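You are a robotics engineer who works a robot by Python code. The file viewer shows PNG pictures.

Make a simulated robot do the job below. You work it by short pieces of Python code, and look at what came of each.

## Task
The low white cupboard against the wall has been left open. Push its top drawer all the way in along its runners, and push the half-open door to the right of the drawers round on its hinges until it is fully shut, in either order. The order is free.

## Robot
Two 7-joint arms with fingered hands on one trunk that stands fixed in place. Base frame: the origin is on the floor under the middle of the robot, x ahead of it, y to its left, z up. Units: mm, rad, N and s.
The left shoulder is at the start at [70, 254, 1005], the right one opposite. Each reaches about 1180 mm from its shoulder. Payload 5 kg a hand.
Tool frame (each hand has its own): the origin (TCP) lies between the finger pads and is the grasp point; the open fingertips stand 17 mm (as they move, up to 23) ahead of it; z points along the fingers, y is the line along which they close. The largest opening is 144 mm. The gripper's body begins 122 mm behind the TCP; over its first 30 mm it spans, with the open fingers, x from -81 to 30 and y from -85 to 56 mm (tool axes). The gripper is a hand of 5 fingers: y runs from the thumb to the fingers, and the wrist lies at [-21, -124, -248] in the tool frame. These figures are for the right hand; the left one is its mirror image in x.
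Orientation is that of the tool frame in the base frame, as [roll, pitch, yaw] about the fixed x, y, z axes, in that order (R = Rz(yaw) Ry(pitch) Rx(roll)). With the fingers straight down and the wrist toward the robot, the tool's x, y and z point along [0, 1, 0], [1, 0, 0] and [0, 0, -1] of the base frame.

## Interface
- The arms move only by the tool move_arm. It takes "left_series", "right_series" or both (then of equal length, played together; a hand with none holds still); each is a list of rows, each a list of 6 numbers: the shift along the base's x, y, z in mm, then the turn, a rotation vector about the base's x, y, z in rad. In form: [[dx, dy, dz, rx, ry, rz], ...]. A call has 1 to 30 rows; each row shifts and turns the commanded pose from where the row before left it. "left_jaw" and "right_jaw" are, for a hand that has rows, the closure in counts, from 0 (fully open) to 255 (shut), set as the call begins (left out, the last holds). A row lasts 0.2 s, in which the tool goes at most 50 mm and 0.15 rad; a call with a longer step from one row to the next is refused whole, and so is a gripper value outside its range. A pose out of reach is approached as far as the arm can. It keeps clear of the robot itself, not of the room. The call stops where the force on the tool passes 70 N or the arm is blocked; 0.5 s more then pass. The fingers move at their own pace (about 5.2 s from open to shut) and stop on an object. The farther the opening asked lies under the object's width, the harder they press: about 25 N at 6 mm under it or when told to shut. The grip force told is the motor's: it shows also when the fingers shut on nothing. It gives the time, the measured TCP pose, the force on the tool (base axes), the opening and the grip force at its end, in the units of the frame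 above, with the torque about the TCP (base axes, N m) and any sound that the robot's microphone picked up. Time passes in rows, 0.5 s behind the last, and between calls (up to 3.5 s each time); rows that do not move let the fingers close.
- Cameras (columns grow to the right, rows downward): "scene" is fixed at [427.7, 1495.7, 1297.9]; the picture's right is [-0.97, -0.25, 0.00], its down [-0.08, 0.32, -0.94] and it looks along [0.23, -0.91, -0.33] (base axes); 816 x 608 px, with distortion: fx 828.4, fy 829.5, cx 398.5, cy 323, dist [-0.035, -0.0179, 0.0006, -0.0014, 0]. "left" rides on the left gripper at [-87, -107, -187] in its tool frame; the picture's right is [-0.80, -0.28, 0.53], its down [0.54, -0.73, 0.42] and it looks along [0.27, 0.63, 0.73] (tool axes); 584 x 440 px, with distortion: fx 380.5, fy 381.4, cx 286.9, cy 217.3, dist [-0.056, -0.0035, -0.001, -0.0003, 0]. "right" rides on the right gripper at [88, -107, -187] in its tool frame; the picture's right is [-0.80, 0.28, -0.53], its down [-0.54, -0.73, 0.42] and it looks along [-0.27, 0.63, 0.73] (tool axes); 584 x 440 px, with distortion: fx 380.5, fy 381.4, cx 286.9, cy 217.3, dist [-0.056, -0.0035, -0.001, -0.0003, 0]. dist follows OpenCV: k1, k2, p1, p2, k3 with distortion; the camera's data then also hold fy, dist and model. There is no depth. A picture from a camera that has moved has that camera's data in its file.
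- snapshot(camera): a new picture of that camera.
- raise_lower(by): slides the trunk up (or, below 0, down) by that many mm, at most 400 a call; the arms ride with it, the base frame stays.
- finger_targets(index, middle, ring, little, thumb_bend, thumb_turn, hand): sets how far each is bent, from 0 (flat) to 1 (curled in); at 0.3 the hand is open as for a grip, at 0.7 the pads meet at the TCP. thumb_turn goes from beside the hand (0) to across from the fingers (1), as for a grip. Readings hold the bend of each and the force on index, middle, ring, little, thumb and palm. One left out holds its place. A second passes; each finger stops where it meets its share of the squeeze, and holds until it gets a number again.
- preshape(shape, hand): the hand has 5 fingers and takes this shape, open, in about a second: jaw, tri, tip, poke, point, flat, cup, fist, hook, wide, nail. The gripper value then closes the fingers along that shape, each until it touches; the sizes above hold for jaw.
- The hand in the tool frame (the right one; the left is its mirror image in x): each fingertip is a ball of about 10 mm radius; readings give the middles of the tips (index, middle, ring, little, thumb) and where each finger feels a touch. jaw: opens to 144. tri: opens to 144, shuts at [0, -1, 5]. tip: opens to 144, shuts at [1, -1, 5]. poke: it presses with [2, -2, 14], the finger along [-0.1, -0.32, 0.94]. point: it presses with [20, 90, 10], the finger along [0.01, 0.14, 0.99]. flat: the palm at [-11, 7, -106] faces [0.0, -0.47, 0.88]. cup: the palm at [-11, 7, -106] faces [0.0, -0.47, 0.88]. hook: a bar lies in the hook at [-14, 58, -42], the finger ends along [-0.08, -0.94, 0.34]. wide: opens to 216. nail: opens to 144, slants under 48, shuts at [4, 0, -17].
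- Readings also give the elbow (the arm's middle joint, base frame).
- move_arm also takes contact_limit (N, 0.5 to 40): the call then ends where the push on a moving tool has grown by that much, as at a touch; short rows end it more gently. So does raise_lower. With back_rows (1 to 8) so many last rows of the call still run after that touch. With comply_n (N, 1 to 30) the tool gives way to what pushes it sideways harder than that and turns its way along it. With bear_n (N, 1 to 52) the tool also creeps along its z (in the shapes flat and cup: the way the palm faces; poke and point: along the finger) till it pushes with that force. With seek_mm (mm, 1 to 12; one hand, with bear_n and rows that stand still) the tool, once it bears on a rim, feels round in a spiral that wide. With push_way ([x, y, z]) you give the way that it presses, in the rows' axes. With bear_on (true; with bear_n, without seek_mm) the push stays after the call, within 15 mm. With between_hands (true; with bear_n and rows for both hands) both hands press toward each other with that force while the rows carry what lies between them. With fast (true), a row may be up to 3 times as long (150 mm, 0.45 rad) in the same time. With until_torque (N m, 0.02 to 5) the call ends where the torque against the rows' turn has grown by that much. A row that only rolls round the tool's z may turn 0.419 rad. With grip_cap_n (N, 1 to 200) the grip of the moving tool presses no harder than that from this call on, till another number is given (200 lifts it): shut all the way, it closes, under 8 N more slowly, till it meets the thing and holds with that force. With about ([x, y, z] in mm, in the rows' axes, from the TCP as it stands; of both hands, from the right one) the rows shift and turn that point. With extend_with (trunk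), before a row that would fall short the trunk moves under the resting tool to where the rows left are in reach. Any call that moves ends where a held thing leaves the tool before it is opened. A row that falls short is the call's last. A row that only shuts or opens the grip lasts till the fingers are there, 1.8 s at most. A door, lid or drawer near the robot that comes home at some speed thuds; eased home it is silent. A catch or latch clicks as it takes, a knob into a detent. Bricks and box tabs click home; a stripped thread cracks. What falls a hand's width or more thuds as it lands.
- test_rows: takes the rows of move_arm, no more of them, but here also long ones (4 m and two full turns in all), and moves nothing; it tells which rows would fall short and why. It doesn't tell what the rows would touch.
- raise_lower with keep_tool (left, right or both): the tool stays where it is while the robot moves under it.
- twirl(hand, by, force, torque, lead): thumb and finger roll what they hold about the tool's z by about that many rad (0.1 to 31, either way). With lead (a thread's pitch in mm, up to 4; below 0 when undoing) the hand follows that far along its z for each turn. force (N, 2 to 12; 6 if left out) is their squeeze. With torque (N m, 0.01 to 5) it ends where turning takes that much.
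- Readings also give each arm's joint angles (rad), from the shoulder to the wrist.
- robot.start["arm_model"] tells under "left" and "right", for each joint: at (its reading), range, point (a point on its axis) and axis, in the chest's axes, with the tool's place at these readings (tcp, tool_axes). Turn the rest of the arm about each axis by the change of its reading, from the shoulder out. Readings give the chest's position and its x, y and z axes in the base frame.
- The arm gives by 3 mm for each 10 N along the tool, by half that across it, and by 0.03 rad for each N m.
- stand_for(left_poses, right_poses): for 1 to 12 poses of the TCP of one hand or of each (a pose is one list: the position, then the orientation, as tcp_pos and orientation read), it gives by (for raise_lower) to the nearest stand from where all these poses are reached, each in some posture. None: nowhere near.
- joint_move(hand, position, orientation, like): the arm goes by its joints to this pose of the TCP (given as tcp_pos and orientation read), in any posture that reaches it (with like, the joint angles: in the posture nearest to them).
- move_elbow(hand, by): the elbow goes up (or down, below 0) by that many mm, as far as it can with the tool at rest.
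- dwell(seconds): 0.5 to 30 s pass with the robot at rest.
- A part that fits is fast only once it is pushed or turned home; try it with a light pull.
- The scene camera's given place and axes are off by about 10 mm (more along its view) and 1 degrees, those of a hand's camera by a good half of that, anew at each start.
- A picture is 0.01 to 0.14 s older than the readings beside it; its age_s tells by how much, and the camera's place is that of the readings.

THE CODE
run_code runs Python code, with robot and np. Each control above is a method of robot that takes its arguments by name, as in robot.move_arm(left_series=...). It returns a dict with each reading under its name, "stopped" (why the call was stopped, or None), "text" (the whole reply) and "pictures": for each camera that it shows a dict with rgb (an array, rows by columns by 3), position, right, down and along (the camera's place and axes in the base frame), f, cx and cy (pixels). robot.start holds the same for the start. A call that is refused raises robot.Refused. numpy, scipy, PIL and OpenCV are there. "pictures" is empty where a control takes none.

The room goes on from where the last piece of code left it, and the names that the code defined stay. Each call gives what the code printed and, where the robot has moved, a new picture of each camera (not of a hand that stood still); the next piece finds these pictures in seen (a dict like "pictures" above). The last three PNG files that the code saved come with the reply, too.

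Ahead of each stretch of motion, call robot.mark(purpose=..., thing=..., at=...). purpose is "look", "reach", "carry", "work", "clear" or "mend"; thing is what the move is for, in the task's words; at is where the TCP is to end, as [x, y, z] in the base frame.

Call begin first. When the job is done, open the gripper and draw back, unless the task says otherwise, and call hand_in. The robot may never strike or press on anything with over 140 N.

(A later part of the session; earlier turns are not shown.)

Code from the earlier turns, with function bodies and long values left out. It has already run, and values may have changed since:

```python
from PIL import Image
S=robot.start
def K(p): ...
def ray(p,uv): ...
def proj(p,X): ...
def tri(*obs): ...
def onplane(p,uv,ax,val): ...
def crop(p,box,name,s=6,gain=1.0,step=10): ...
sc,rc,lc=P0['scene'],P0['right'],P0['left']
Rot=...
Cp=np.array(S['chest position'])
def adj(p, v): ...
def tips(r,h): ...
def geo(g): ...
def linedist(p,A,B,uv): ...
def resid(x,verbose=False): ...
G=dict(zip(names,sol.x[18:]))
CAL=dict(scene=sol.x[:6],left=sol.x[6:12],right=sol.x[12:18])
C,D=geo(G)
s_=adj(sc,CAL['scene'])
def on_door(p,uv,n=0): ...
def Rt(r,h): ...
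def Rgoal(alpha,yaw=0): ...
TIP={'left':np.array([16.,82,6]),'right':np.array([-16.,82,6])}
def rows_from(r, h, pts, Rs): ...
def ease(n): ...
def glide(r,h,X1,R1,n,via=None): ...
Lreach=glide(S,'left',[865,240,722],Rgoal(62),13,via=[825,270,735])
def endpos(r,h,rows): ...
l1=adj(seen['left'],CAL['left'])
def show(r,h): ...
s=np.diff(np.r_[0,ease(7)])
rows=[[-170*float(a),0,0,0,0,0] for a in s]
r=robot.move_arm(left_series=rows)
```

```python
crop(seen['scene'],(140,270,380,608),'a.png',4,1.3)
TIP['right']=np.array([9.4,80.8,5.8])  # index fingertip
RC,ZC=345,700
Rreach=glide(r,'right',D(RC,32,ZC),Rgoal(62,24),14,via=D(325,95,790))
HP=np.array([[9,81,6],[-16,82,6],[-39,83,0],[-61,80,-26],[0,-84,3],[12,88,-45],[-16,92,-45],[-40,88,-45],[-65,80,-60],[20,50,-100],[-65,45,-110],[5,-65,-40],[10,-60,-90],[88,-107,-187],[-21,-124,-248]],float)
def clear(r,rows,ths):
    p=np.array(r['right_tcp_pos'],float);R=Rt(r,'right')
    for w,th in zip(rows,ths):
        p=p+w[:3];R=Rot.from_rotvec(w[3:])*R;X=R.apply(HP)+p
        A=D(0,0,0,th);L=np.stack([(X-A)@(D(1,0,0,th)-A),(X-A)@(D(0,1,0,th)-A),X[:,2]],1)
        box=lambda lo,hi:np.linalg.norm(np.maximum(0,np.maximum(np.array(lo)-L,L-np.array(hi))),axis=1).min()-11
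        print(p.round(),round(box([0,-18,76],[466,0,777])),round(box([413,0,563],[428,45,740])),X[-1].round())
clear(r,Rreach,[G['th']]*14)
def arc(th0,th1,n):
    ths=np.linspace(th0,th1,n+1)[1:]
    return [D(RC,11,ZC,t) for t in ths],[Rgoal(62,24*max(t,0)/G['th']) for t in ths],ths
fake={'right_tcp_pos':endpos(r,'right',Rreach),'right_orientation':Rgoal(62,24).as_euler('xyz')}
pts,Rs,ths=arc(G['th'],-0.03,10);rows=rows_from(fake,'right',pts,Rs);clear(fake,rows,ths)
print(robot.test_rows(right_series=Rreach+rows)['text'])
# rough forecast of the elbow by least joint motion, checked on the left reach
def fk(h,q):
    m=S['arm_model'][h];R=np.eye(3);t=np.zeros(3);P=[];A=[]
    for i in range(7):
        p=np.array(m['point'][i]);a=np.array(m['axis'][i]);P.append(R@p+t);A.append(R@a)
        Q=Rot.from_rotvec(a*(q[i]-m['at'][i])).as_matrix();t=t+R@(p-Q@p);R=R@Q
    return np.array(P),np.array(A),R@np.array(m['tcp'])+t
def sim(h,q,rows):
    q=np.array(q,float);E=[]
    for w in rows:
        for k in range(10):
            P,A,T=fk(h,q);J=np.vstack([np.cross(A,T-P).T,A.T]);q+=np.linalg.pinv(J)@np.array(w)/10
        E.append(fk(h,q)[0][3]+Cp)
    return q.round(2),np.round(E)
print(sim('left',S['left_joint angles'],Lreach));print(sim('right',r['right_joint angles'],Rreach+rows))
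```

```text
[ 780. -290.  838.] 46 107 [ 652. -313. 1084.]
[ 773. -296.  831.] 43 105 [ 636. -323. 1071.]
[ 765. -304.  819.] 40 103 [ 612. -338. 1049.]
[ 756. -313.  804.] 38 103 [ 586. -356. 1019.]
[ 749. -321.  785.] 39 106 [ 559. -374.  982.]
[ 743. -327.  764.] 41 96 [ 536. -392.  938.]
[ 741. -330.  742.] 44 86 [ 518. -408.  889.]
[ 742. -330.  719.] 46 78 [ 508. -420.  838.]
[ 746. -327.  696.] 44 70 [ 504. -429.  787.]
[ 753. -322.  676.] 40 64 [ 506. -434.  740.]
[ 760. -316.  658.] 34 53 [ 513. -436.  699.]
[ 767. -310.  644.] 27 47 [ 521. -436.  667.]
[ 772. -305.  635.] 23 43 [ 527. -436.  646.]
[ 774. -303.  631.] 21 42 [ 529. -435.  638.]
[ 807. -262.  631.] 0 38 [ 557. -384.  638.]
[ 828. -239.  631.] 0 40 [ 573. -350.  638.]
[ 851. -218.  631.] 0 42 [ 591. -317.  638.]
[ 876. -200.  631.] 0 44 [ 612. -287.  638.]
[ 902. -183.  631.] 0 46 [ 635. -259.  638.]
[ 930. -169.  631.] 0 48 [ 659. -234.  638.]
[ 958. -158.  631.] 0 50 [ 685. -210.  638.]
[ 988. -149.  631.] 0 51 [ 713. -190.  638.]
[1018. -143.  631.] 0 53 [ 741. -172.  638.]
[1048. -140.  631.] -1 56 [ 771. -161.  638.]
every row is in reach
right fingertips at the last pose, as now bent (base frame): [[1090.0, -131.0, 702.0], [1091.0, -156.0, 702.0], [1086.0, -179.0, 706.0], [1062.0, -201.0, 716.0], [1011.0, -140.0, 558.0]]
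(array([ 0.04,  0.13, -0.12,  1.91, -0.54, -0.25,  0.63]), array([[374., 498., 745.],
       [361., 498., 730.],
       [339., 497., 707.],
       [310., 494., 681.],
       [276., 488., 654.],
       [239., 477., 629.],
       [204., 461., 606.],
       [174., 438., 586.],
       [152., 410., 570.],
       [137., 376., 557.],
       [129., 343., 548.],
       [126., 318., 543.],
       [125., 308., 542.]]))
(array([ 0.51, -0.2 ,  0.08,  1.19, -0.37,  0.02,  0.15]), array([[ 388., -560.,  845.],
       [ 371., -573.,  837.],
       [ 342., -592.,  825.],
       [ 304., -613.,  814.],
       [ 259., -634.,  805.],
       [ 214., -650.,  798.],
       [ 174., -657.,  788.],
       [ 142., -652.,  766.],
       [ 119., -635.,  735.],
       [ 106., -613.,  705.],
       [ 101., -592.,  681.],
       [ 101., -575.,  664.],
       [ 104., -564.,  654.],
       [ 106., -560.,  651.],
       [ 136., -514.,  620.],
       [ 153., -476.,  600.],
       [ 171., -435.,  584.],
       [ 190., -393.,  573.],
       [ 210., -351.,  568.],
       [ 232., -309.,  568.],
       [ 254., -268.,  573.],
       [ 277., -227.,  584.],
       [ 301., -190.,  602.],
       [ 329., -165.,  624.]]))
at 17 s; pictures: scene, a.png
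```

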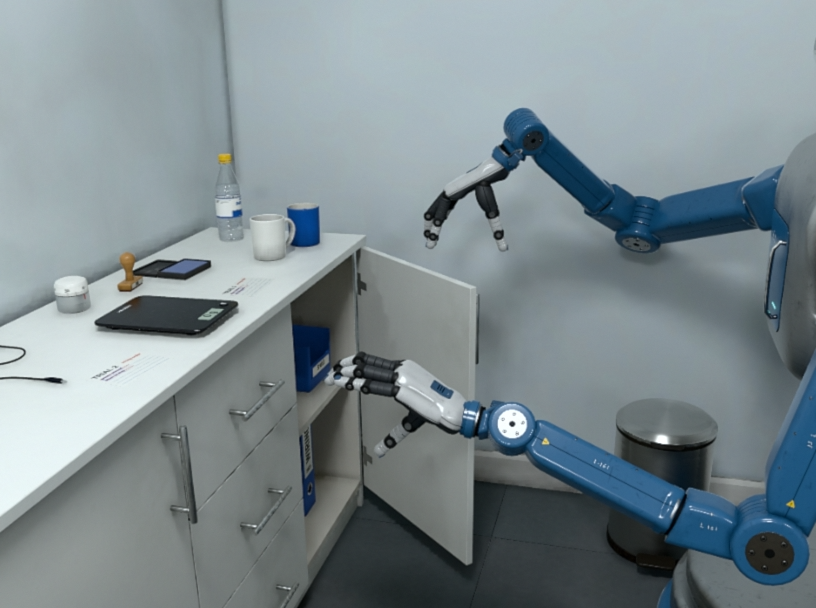

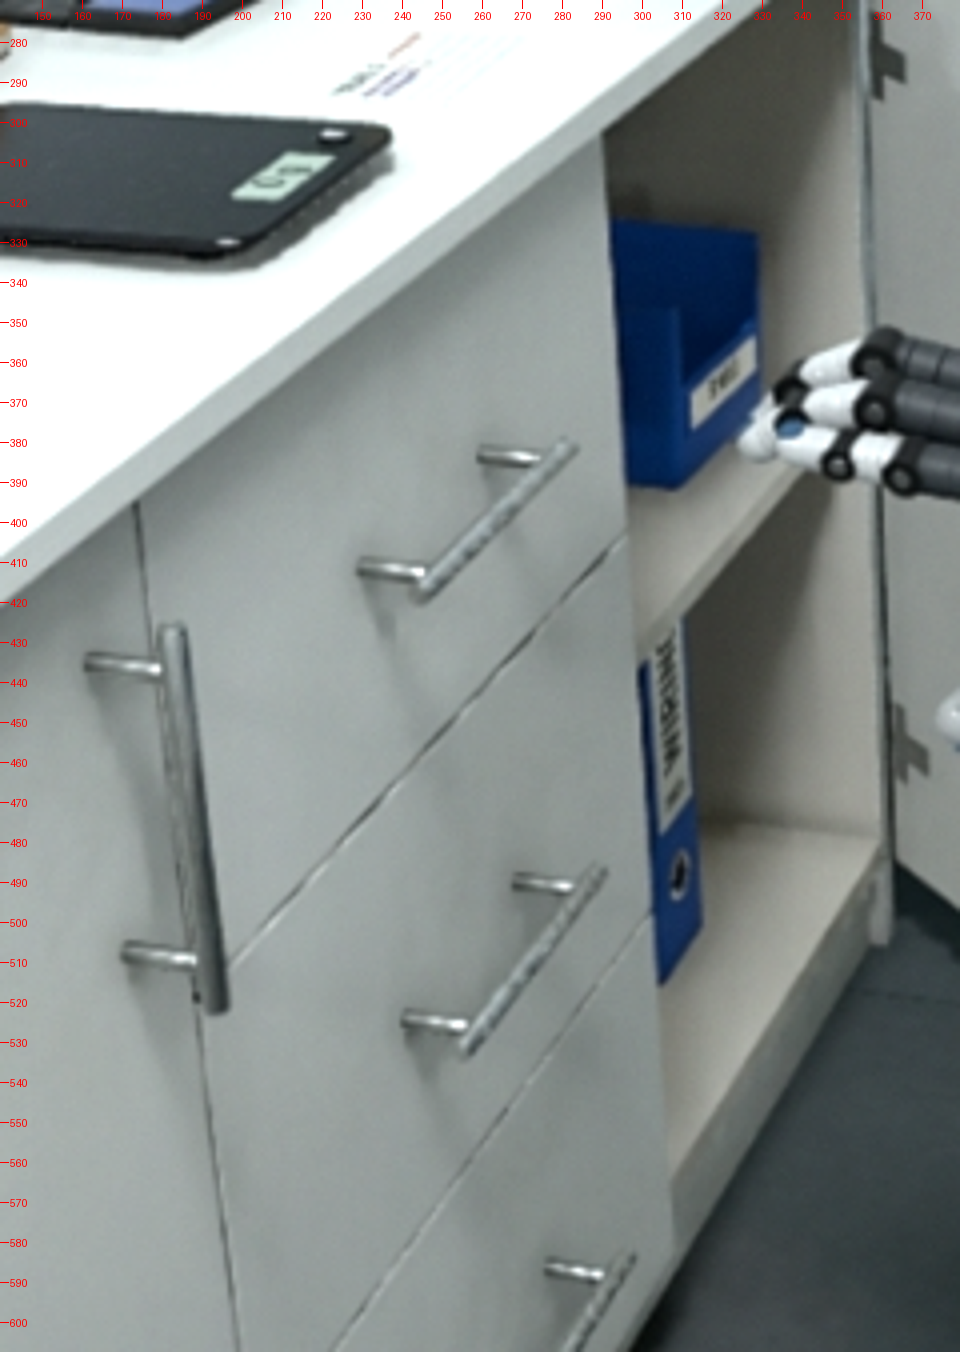

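```python
def reach2(r,RC,ZC,alpha,yaw,pw,via,n=14,ya=0):
    h='right';X0=np.array(r[h+'_tcp_pos'])+Rt(r,h).apply(TIP[h]);X1=D(RC,32,ZC);V=D(*via);s=ease(n)
    return rows_from(r,h,[(1-a)**2*X0+2*a*(1-a)*V+a*a*X1 for a in s],[Rgoal(alpha*a,yaw*a**pw+ya*4*a*(1-a)) for a in s])
for RC_,ZC_,al,yw,pw,via,ya in [(345,700,62,10,3,(345,80,790),0),(345,700,62,0,3,(345,80,790),0),(340,690,50,10,3,(345,80,780),0),(340,690,50,15,4,(350,80,780),0),(340,690,45,10,3,(350,80,780),0),(340,690,55,12,3,(360,80,780),-5),(340,690,50,5,3,(350,80,780),0)]:
    rows=reach2(r,RC_,ZC_,al,yw,pw,via,ya=ya);q,E=sim('right',r['right_joint angles'],rows)
    print(RC_,ZC_,al,yw,pw,via,ya,'min y',E[:,1].min(),E[-1],q)
def elbow_down(q,dz):
    q=np.array(q,float);z0=fk('right',q)[0][3][2]
    for k in range(2000):
        P,A,T=fk('right',q)
        if P[3][2]<z0-dz: break
        J=np.vstack([np.cross(A,T-P).T,A.T]);n=np.linalg.svd(J)[2][-1]*0.005
        q=q+n if fk('right',q+n)[0][3][2]<P[3][2] else q-n
    return q
for dz in (60,100,130):
    q=elbow_down(r['right_joint angles'],dz);rows=reach2(r,345,700,58,18,2,(340,85,790));qq,E=sim('right',q,rows)
    print(dz,q.round(2),(fk('right',q)[0][3]+Cp).round(),E[:,1].min(),E[-1])
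crop(seen['scene'],(460,380,816,608),'a.png',4,1.5)
```

```text
345 700 62 10 3 (345, 80, 790) 0 min y -637.0 [  76. -480.  593.] [-0.07  0.51 -0.15  1.95 -0.81 -0.14  1.28]
345 700 62 0 3 (345, 80, 790) 0 min y -634.0 [  92. -495.  603.] [-0.03  0.56 -0.32  2.   -1.05 -0.48  1.49]
340 690 50 10 3 (345, 80, 780) 0 min y -640.0 [ 115. -583.  673.] [ 0.03  0.81 -0.35  2.05 -0.4  -0.44  1.14]
340 690 50 15 4 (350, 80, 780) 0 min y -639.0 [ 117. -601.  692.] [ 0.04  0.86 -0.35  2.01 -0.33 -0.32  1.13]
340 690 45 10 3 (350, 80, 780) 0 min y -640.0 [ 133. -608.  703.] [ 0.09  0.89 -0.41  2.09 -0.23 -0.54  1.08]
340 690 55 12 3 (360, 80, 780) -5 min y -635.0 [ 110. -582.  671.] [ 0.02  0.8  -0.36  1.99 -0.73 -0.33  1.45]
340 690 50 5 3 (350, 80, 780) 0 min y -636.0 [ 121. -574.  666.] [ 0.05  0.78 -0.4   2.08 -0.5  -0.57  1.21]
60 [ 0.92  0.57 -0.38  1.87  0.65 -1.87  0.5 ] [ 410. -494.  788.] -561.0 [  90. -531.  626.]
100 [ 0.86  0.39 -0.21  1.87  0.46 -1.97  0.32] [ 423. -427.  748.] -518.0 [  86. -518.  617.]
130 [ 0.83  0.07  0.07  1.87  0.07 -2.07 -0.05] [ 440. -290.  719.] -359.0 [  87. -359.  548.]
at 17 s; pictures: a.png
```

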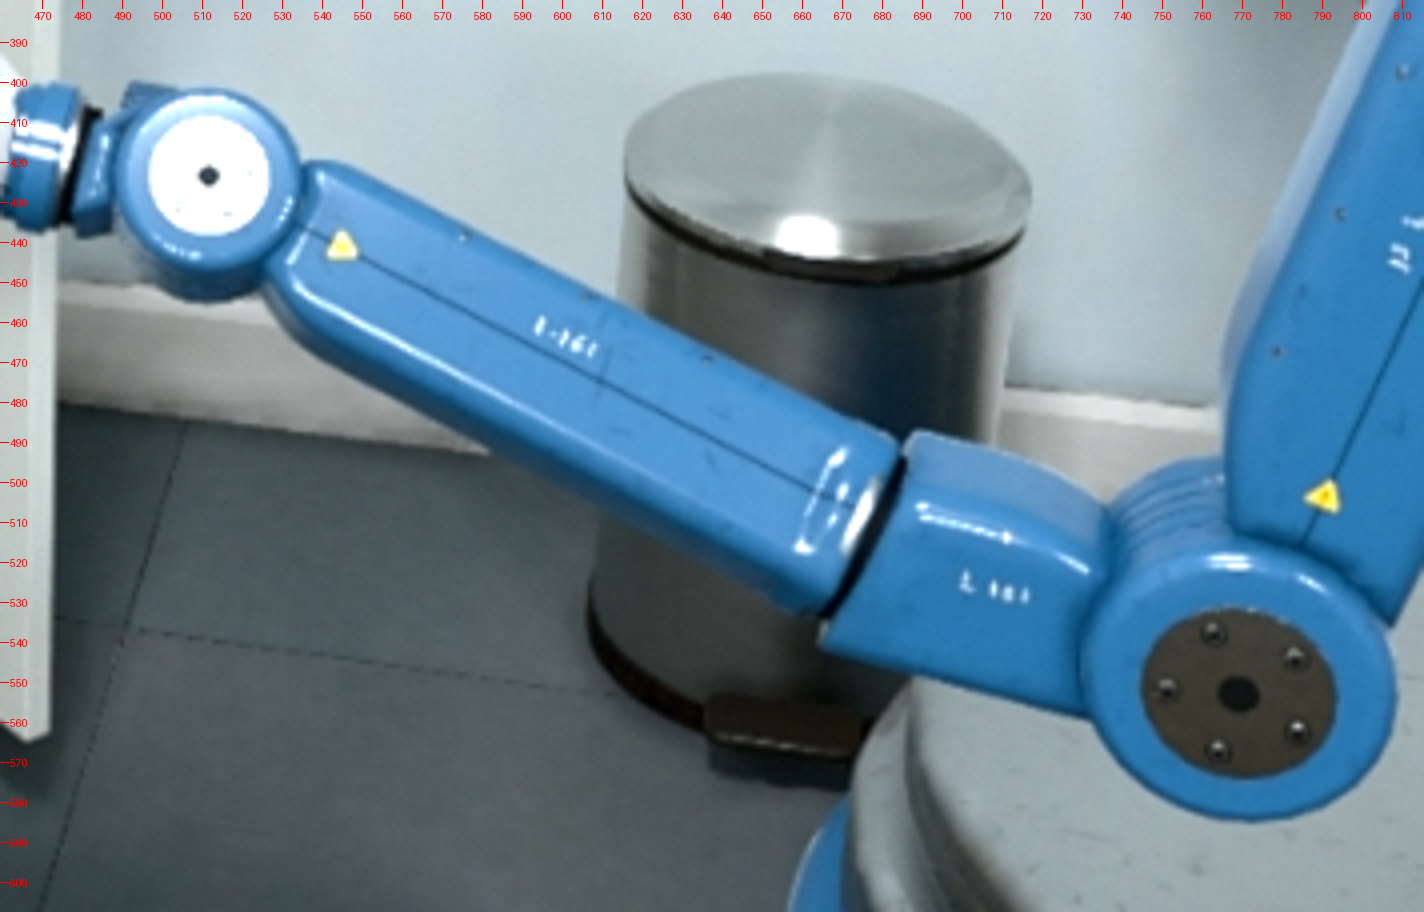

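```python
RC,ZC,AL,YW=340,700,60,18
def minclear(r,rows,ths):
    p=np.array(r['right_tcp_pos'],float);R=Rt(r,'right');o=[]
    for w,th in zip(rows,ths):
        p=p+w[:3];R=Rot.from_rotvec(w[3:])*R;X=R.apply(HP)+p
        A=D(0,0,0,th);L=np.stack([(X-A)@(D(1,0,0,th)-A),(X-A)@(D(0,1,0,th)-A),X[:,2]],1)
        box=lambda lo,hi:np.linalg.norm(np.maximum(0,np.maximum(np.array(lo)-L,L-np.array(hi))),axis=1).min()-11
        o.append([box([0,-18,76],[466,0,777]),box([413,0,563],[428,45,740])])
    return np.min(o,0)
rows=reach2(r,RC,ZC,AL,YW,2,(335,90,790));mc=minclear(r,rows,[G['th']]*14);print(mc)
q,E=sim('right',elbow_down(r['right_joint angles'],95),rows);print(E[:,1].min())
assert mc[0]>18 and mc[1]>28 and E[:,1].min()>-560
robot.mark(purpose='reach',thing='door to the right of the drawers',at=endpos(r,'right',rows))
r=robot.move_elbow(hand='right',by=-95);show(r,'right')
rows=reach2(r,RC,ZC,AL,YW,2,(335,90,790));q,E=sim('right',r['right_joint angles'],rows);print(E[:,1].min(),E[-1])
assert E[:,1].min()>-570
r=robot.move_arm(right_series=rows);show(r,'right');r5=r
```

```text
[20.97801276 42.4237661 ]
-521.0
stopped: None
clock: 18.6
right_tcp_pos: [781.5, -288.4, 840.8]
right_orientation: [-3.14, -0.002, 1.571]
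right_ft_force: [-0.2, 0.3, 0.2]
right_ft_torque: [-0.08, 0.03, 0.02]
right_width: 143.8
right_finger_force: 0.1
right_shape: jaw
right_bend: [0.3, 0.3, 0.3, 0.3, 0.3, 0.97]
right_finger forces: [0.0, 0.0, 0.0, 0.0, 0.1, 0.0]
right_fingertips: [[9.4, 80.8, 5.8], [-16.0, 81.6, 5.7], [-39.4, 83.4, -0.1], [-60.9, 79.5, -25.2], [0.3, -83.8, 2.5]]
right_joint angles: [0.866, 0.433, -0.243, 1.873, 0.506, -1.948, 0.368]
right_elbow: [415.8, -444.8, 753.2]
trunk travel left (down, up): [-102.0, 838.0]
chest position: [5.3, -0.9, 1003.9]
chest axes: [[1.0, -0.0002, -0.0053], [0.0002, 1.0, 0.0005], [0.0053, -0.0005, 1.0]]
[[ 862.3 -279.   834.9]
 [ 863.1 -304.4  834.9]
 [ 864.9 -327.8  840.7]
 [ 861.1 -349.3  865.8]
 [ 697.7 -288.1  838.4]]
-522.0 [  91. -522.  620.]
stopped: None
clock: 22.6
right_tcp_pos: [772.8, -302.1, 635.0]
right_orientation: [2.096, 0.001, 1.877]
right_ft_force: [0.0, 0.3, -0.9]
right_ft_torque: [0.0, 0.0, -0.02]
right_width: 143.9
right_finger_force: 0.0
right_shape: jaw
right_bend: [0.3, 0.3, 0.3, 0.3, 0.3, 0.97]
right_finger forces: [0.0, 0.0, 0.0, 0.1, 0.0, 0.0]
right_fingertips: [[9.4, 80.8, 5.8], [-16.0, 81.6, 5.7], [-39.4, 83.4, -0.1], [-60.8, 79.7, -26.9], [0.3, -83.8, 2.5]]
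right_joint angles: [-0.023, 0.618, -0.161, 1.888, 0.412, -0.021, 0.195]
right_elbow: [97.2, -519.0, 618.2]
right joints allow a turn about the tool's z of: [0.698, -4.538]
trunk travel left (down, up): [-102.0, 838.0]
chest position: [3.6, -0.5, 1004.3]
chest axes: [[1.0, 0.0, -0.004], [0.0, 1.0, 0.0009], [0.004, -0.0009, 1.0]]
[[ 813.4 -279.3  702. ]
 [ 821.3 -303.5  702.8]
 [ 824.4 -327.   707.2]
 [ 807.  -355.   717.5]
 [ 734.7 -313.9  561.2]]
at 23 s; pictures: scene, right
```

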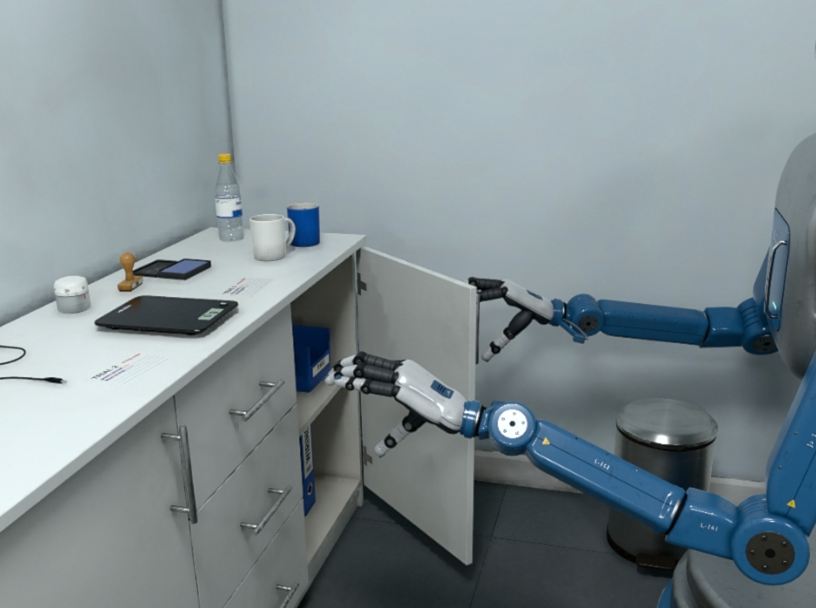

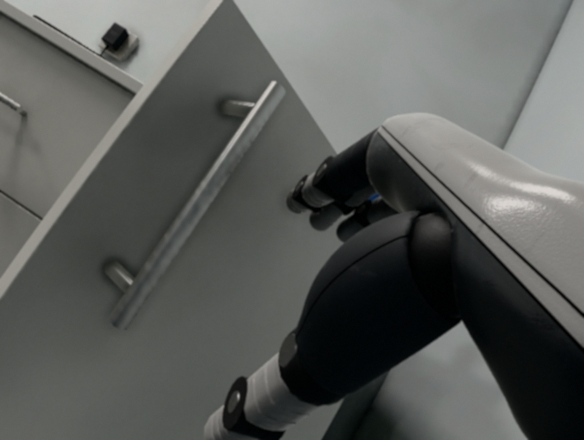

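```python
rr=adj(seen['right'],CAL['right'])
print('check',proj(rr,[D(466,0,776),D(419,0,713),D(419,0,582)]).round())
th0=G['th']+21/RC
ths=np.linspace(th0,0.04,29)[1:]
rows=rows_from(r,'right',[D(RC,11,ZC,t) for t in ths],[Rgoal(AL,3+(YW-3)*(t-0.04)/(th0-0.04)) for t in ths])
q,E=sim('right',r['right_joint angles'],rows);print(E[[0,10,20,-1]],minclear(r,rows,np.minimum(ths,G['th'])))
e=endpos(r,'right',rows)
robot.mark(purpose='work',thing='door to the right of the drawers',at=[e[0]+17,e[1],e[2]])
r=robot.move_arm(right_series=rows,contact_limit=18);show(r,'right');r6=r
```

```text
check [[228.  -1.]
 [218. 124.]
 [104. 289.]]
[[ 105. -513.  615.]
 [ 172. -381.  565.]
 [ 253. -268.  573.]
 [ 316. -209.  608.]] [-0.98961627 37.98010996]
stopped: None
clock: 35.9
right_tcp_pos: [1020.8, -148.5, 632.3]
right_orientation: [2.092, -0.003, 1.634]
right_ft_force: [0.3, 0.3, -0.1]
right_ft_torque: [0.0, 0.03, -0.02]
right_width: 143.8
right_finger_force: 0.0
right_shape: jaw
right_bend: [0.3, 0.3, 0.3, 0.3, 0.3, 0.97]
right_finger forces: [0.0, 0.1, 0.0, 0.0, 0.1, 0.0]
right_fingertips: [[9.4, 80.8, 5.8], [-16.0, 81.6, 5.7], [-39.4, 83.4, -0.1], [-60.8, 79.7, -26.9], [0.3, -83.8, 2.5]]
right_joint angles: [0.471, -0.084, -0.033, 1.29, 0.005, -0.065, -0.063]
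right_elbow: [312.7, -212.9, 605.4]
right joints allow a turn about the tool's z of: [0.0, -5.411]
trunk travel left (down, up): [-102.0, 838.0]
chest position: [5.6, -0.6, 1004.3]
chest axes: [[1.0, 0.0, -0.0053], [0.0, 1.0, -0.0004], [0.0053, 0.0004, 1.0]]
heard: click
[[1065.4 -136.5  699.5]
 [1067.3 -161.8  700.2]
 [1064.7 -185.4  704.6]
 [1041.  -208.4  714.6]
 [ 981.3 -150.5  558.4]]
at 36 s; pictures: scene, right
```

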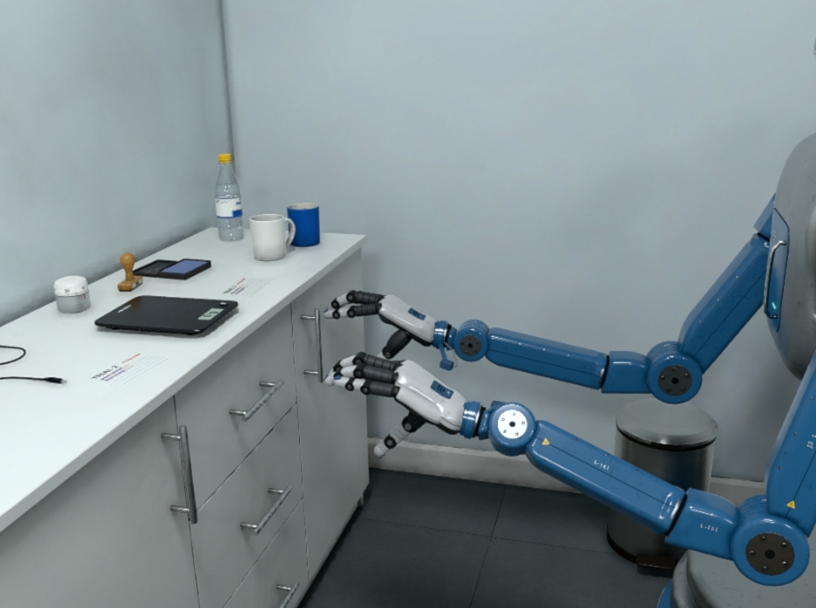

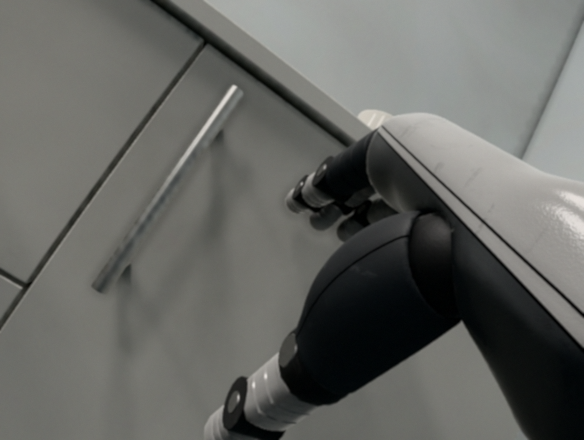

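```python
crop(seen['scene'],(250,230,400,420),'a.png',7,1.4)
crop(seen['scene'],(250,420,400,608),'b.png',7,1.8)
crop(seen['right'],(0,0,300,340),'c.png',4,1.6)
rr=adj(seen['right'],CAL['right'])
print(proj(s_,[C(0,-51,713),C(0,-51,585),C(0,-3,76),C(0,-470,76),C(0,G['W']+51,713),C(0,G['W']+51,585)]).round(1))
print(proj(rr,[C(0,0,776),C(0,-3,776),C(0,0,546),C(0,0,543)]).round(1))
```

```text
[[300.4 320.7]
 [303.8 375.4]
 [308.7 581.2]
 [367.8 482.4]
 [161.6 442.1]
 [171.  514.1]]
[[201.8  41.7]
 [204.9  44. ]
 [ 26.1 283.1]
 [ 23.7 286.6]]
at 36 s; pictures: a.png, b.png, c.png
```

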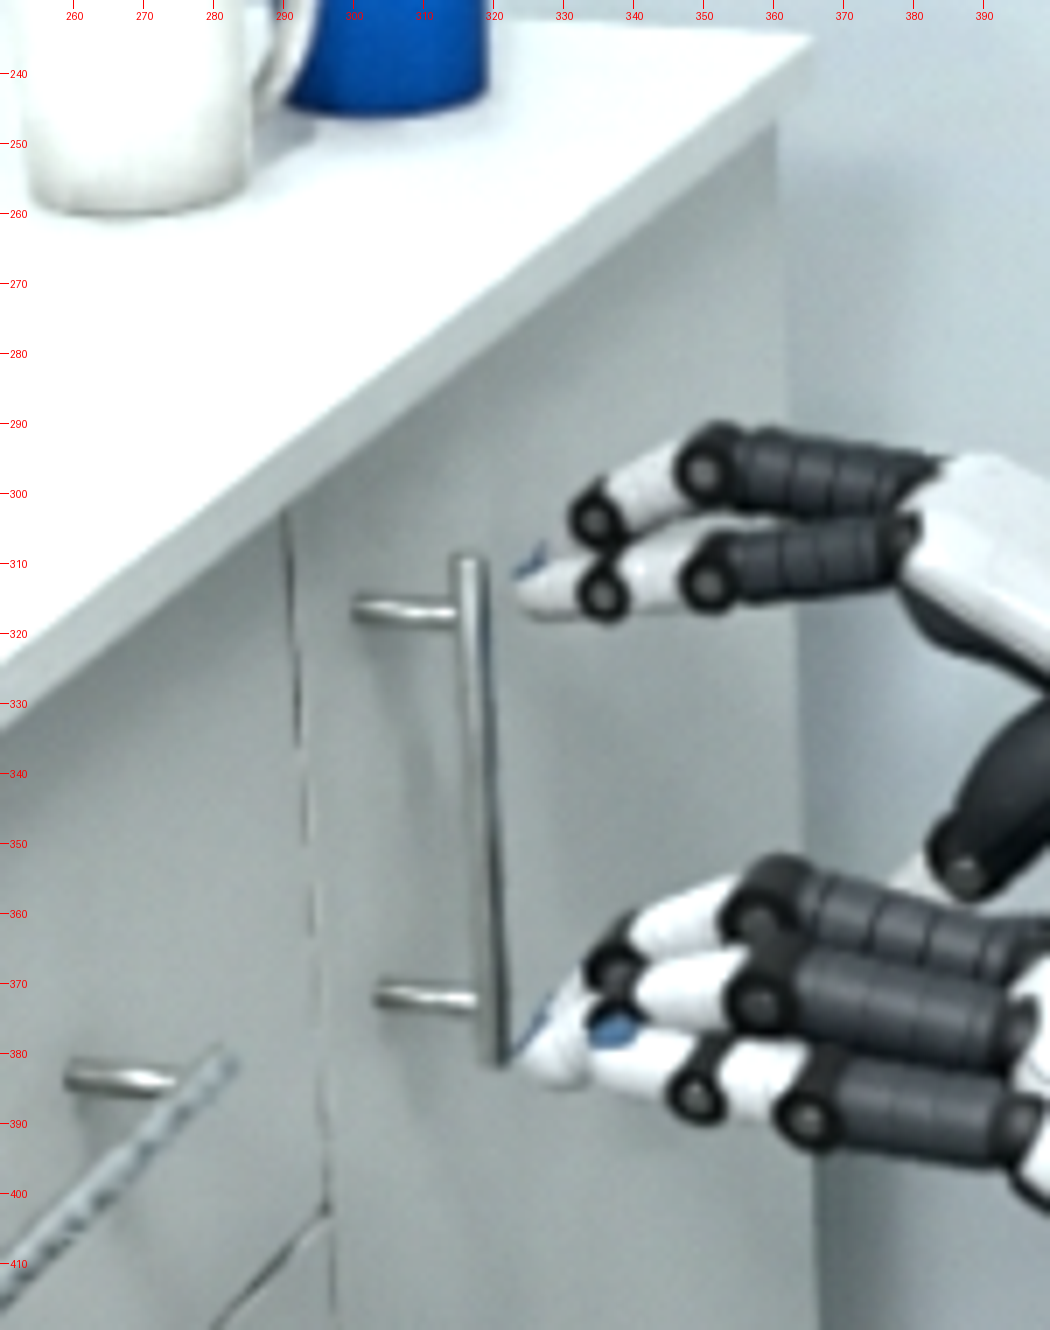

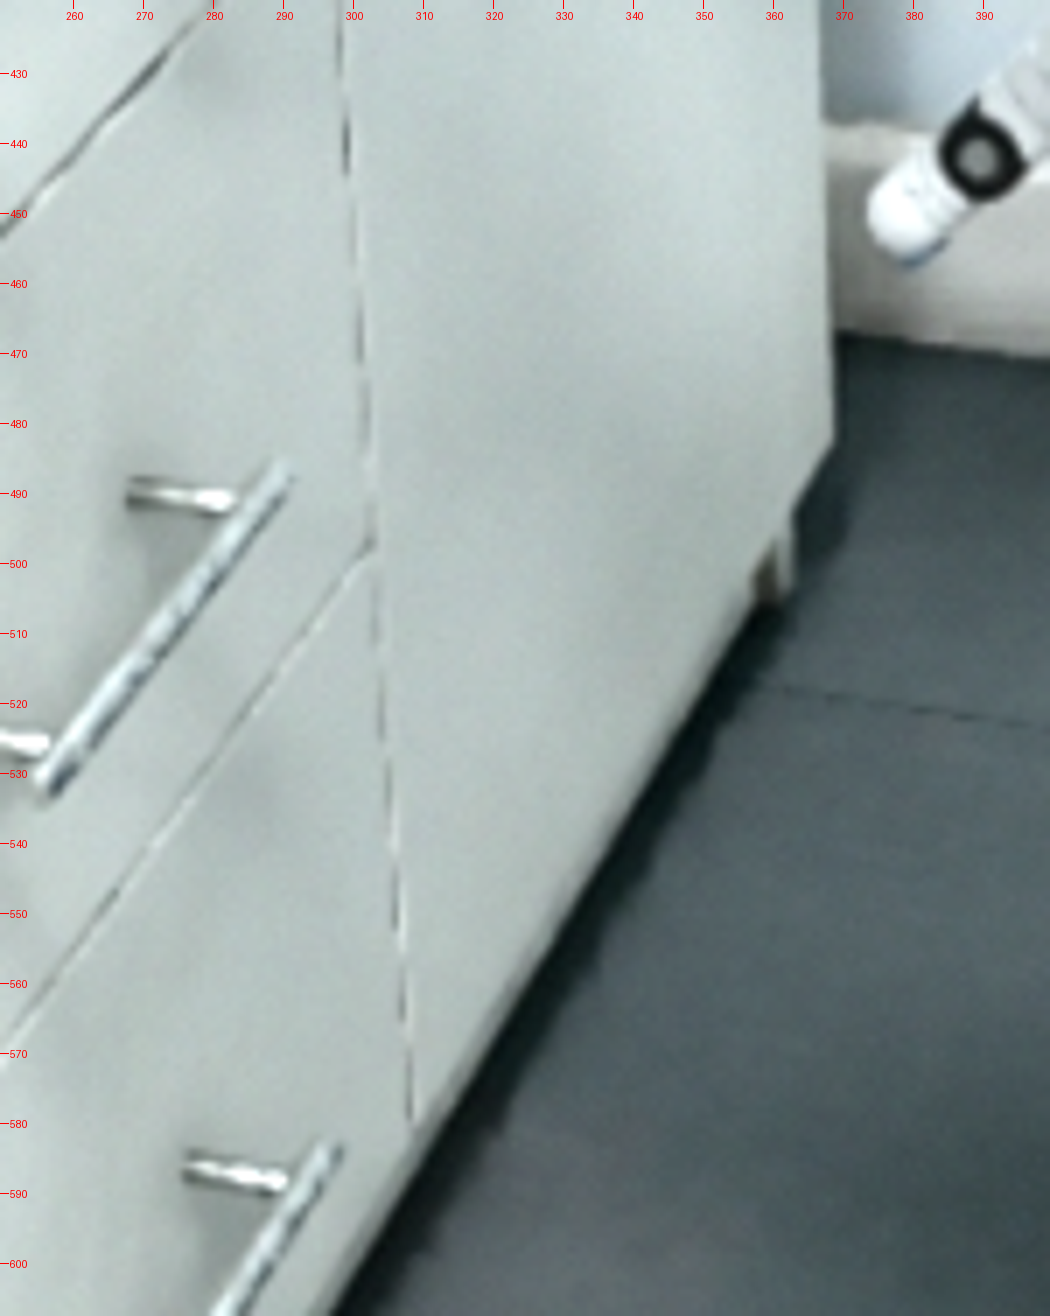

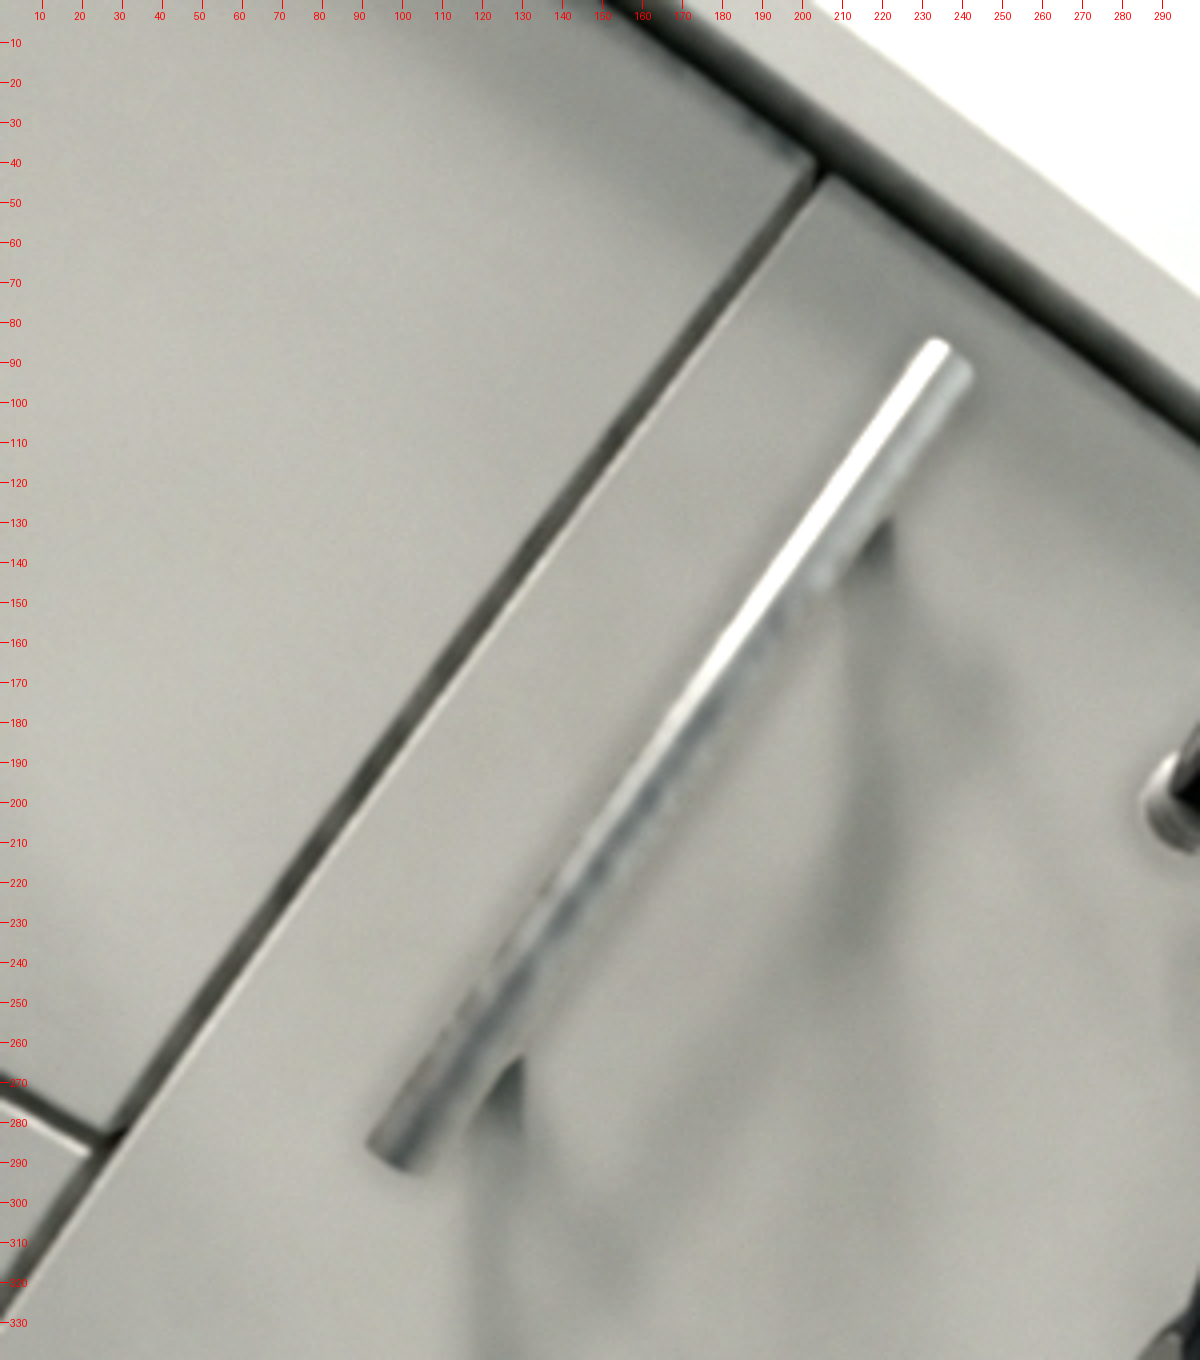

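```python
s=np.diff(np.r_[0,ease(7)])
rows=[[-150*float(a),-25*float(a),0,0,0,0] for a in s]
robot.mark(purpose='clear',thing='door to the right of the drawers',at=endpos(r,'right',rows))
r=robot.move_arm(right_series=rows);show(r,'right')
p=robot.snapshot(camera='scene')['pictures']['scene']
Image.fromarray(np.hstack([sc['rgb'][130:,:420],p['rgb'][130:,:420]])).resize((1680,956),Image.LANCZOS).save('a.png')
```

```text
stopped: None
clock: 37.8
right_tcp_pos: [871.4, -175.1, 631.6]
right_orientation: [2.096, -0.002, 1.63]
right_ft_force: [0.1, -0.4, -0.1]
right_ft_torque: [0.0, 0.02, -0.02]
right_width: 143.8
right_finger_force: 0.0
right_shape: jaw
right_bend: [0.3, 0.3, 0.3, 0.3, 0.3, 0.97]
right_finger forces: [0.0, 0.1, 0.0, 0.1, 0.1, 0.0]
right_fingertips: [[9.4, 80.8, 5.8], [-16.0, 81.6, 5.7], [-39.4, 83.4, -0.1], [-60.8, 79.7, -26.9], [0.3, -83.8, 2.5]]
right_joint angles: [0.152, 0.012, -0.099, 1.745, -0.211, -0.202, 0.23]
right_elbow: [174.3, -255.6, 546.3]
right joints allow a turn about the tool's z of: [0.175, -2.094]
trunk travel left (down, up): [-102.0, 838.0]
chest position: [3.8, -0.7, 1003.9]
chest axes: [[1.0, 0.0, -0.0044], [0.0, 1.0, -0.0002], [0.0044, 0.0002, 1.0]]
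[[ 916.3 -163.2  698.6]
 [ 918.1 -188.5  699.3]
 [ 915.4 -212.1  703.7]
 [ 891.7 -235.   713.9]
 [ 831.6 -177.   557.8]]
at 38 s; pictures: scene, right, a.png
```

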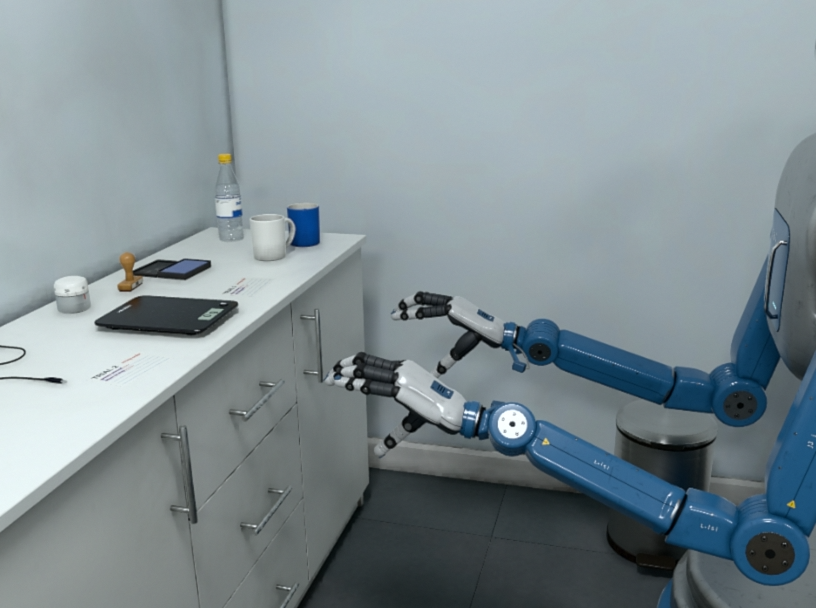

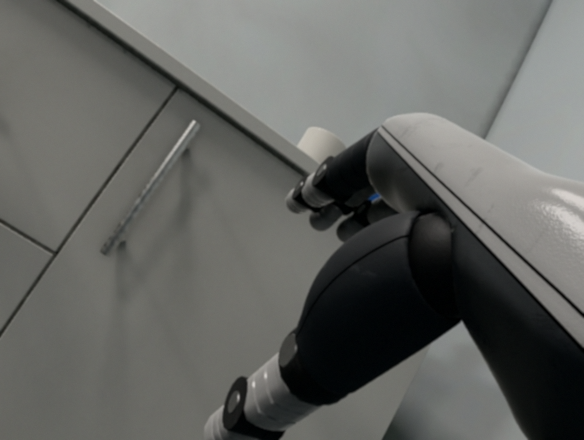

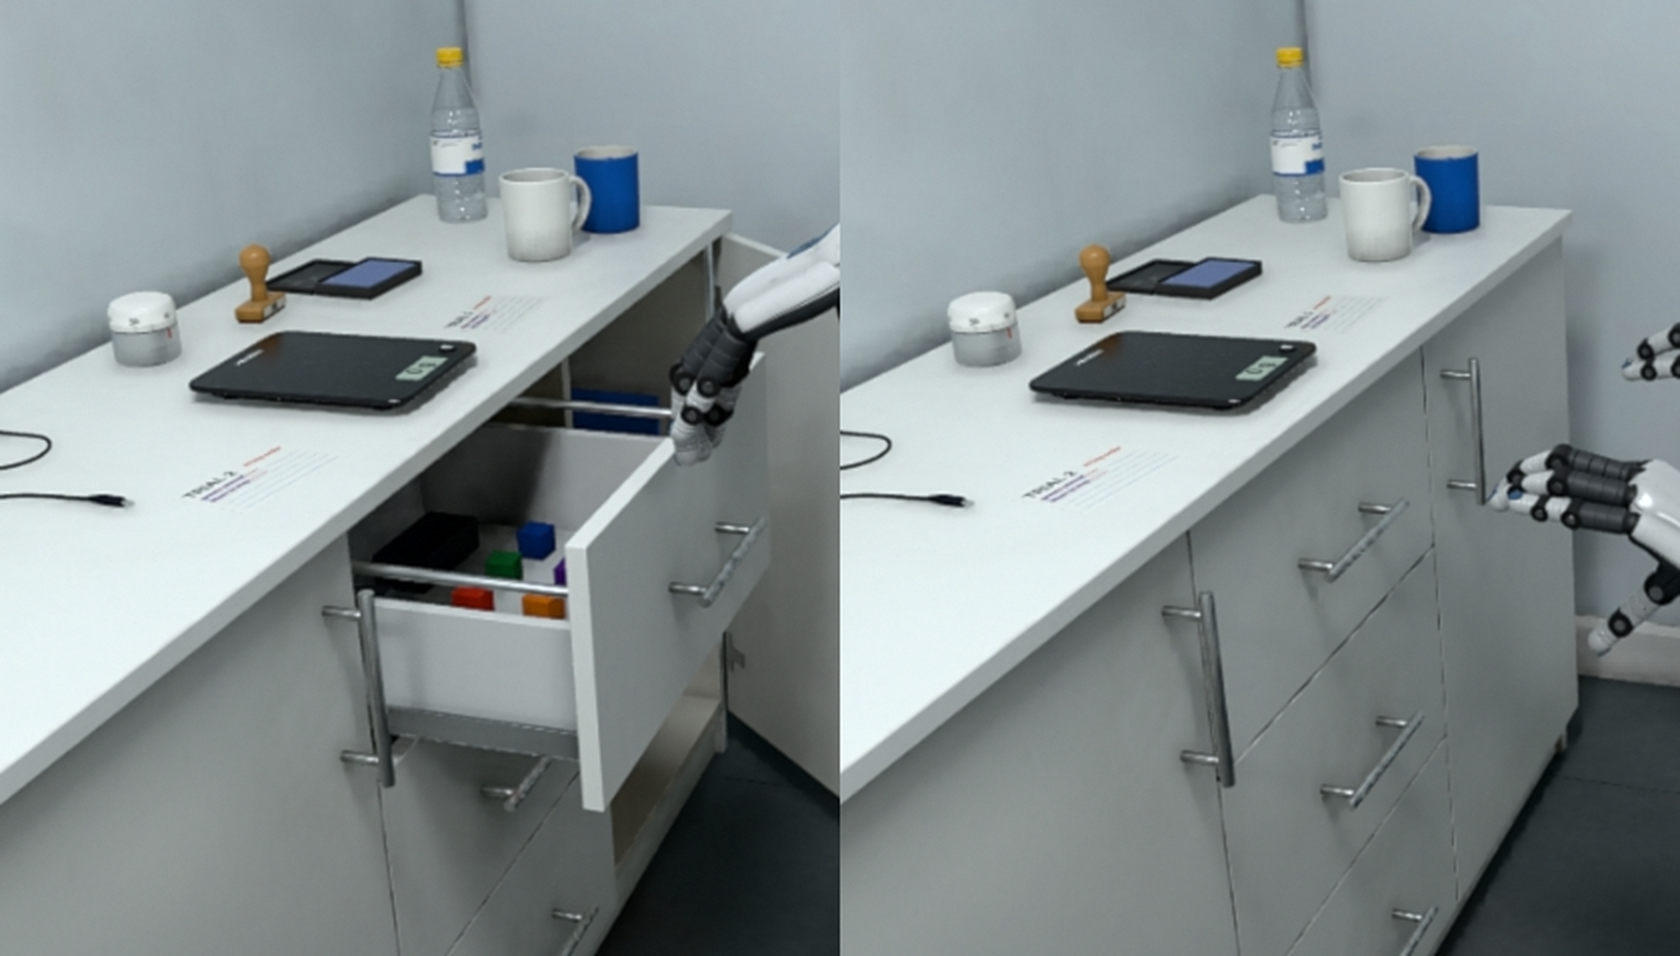

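Request:
hand_in()

```text
Handed in.
```

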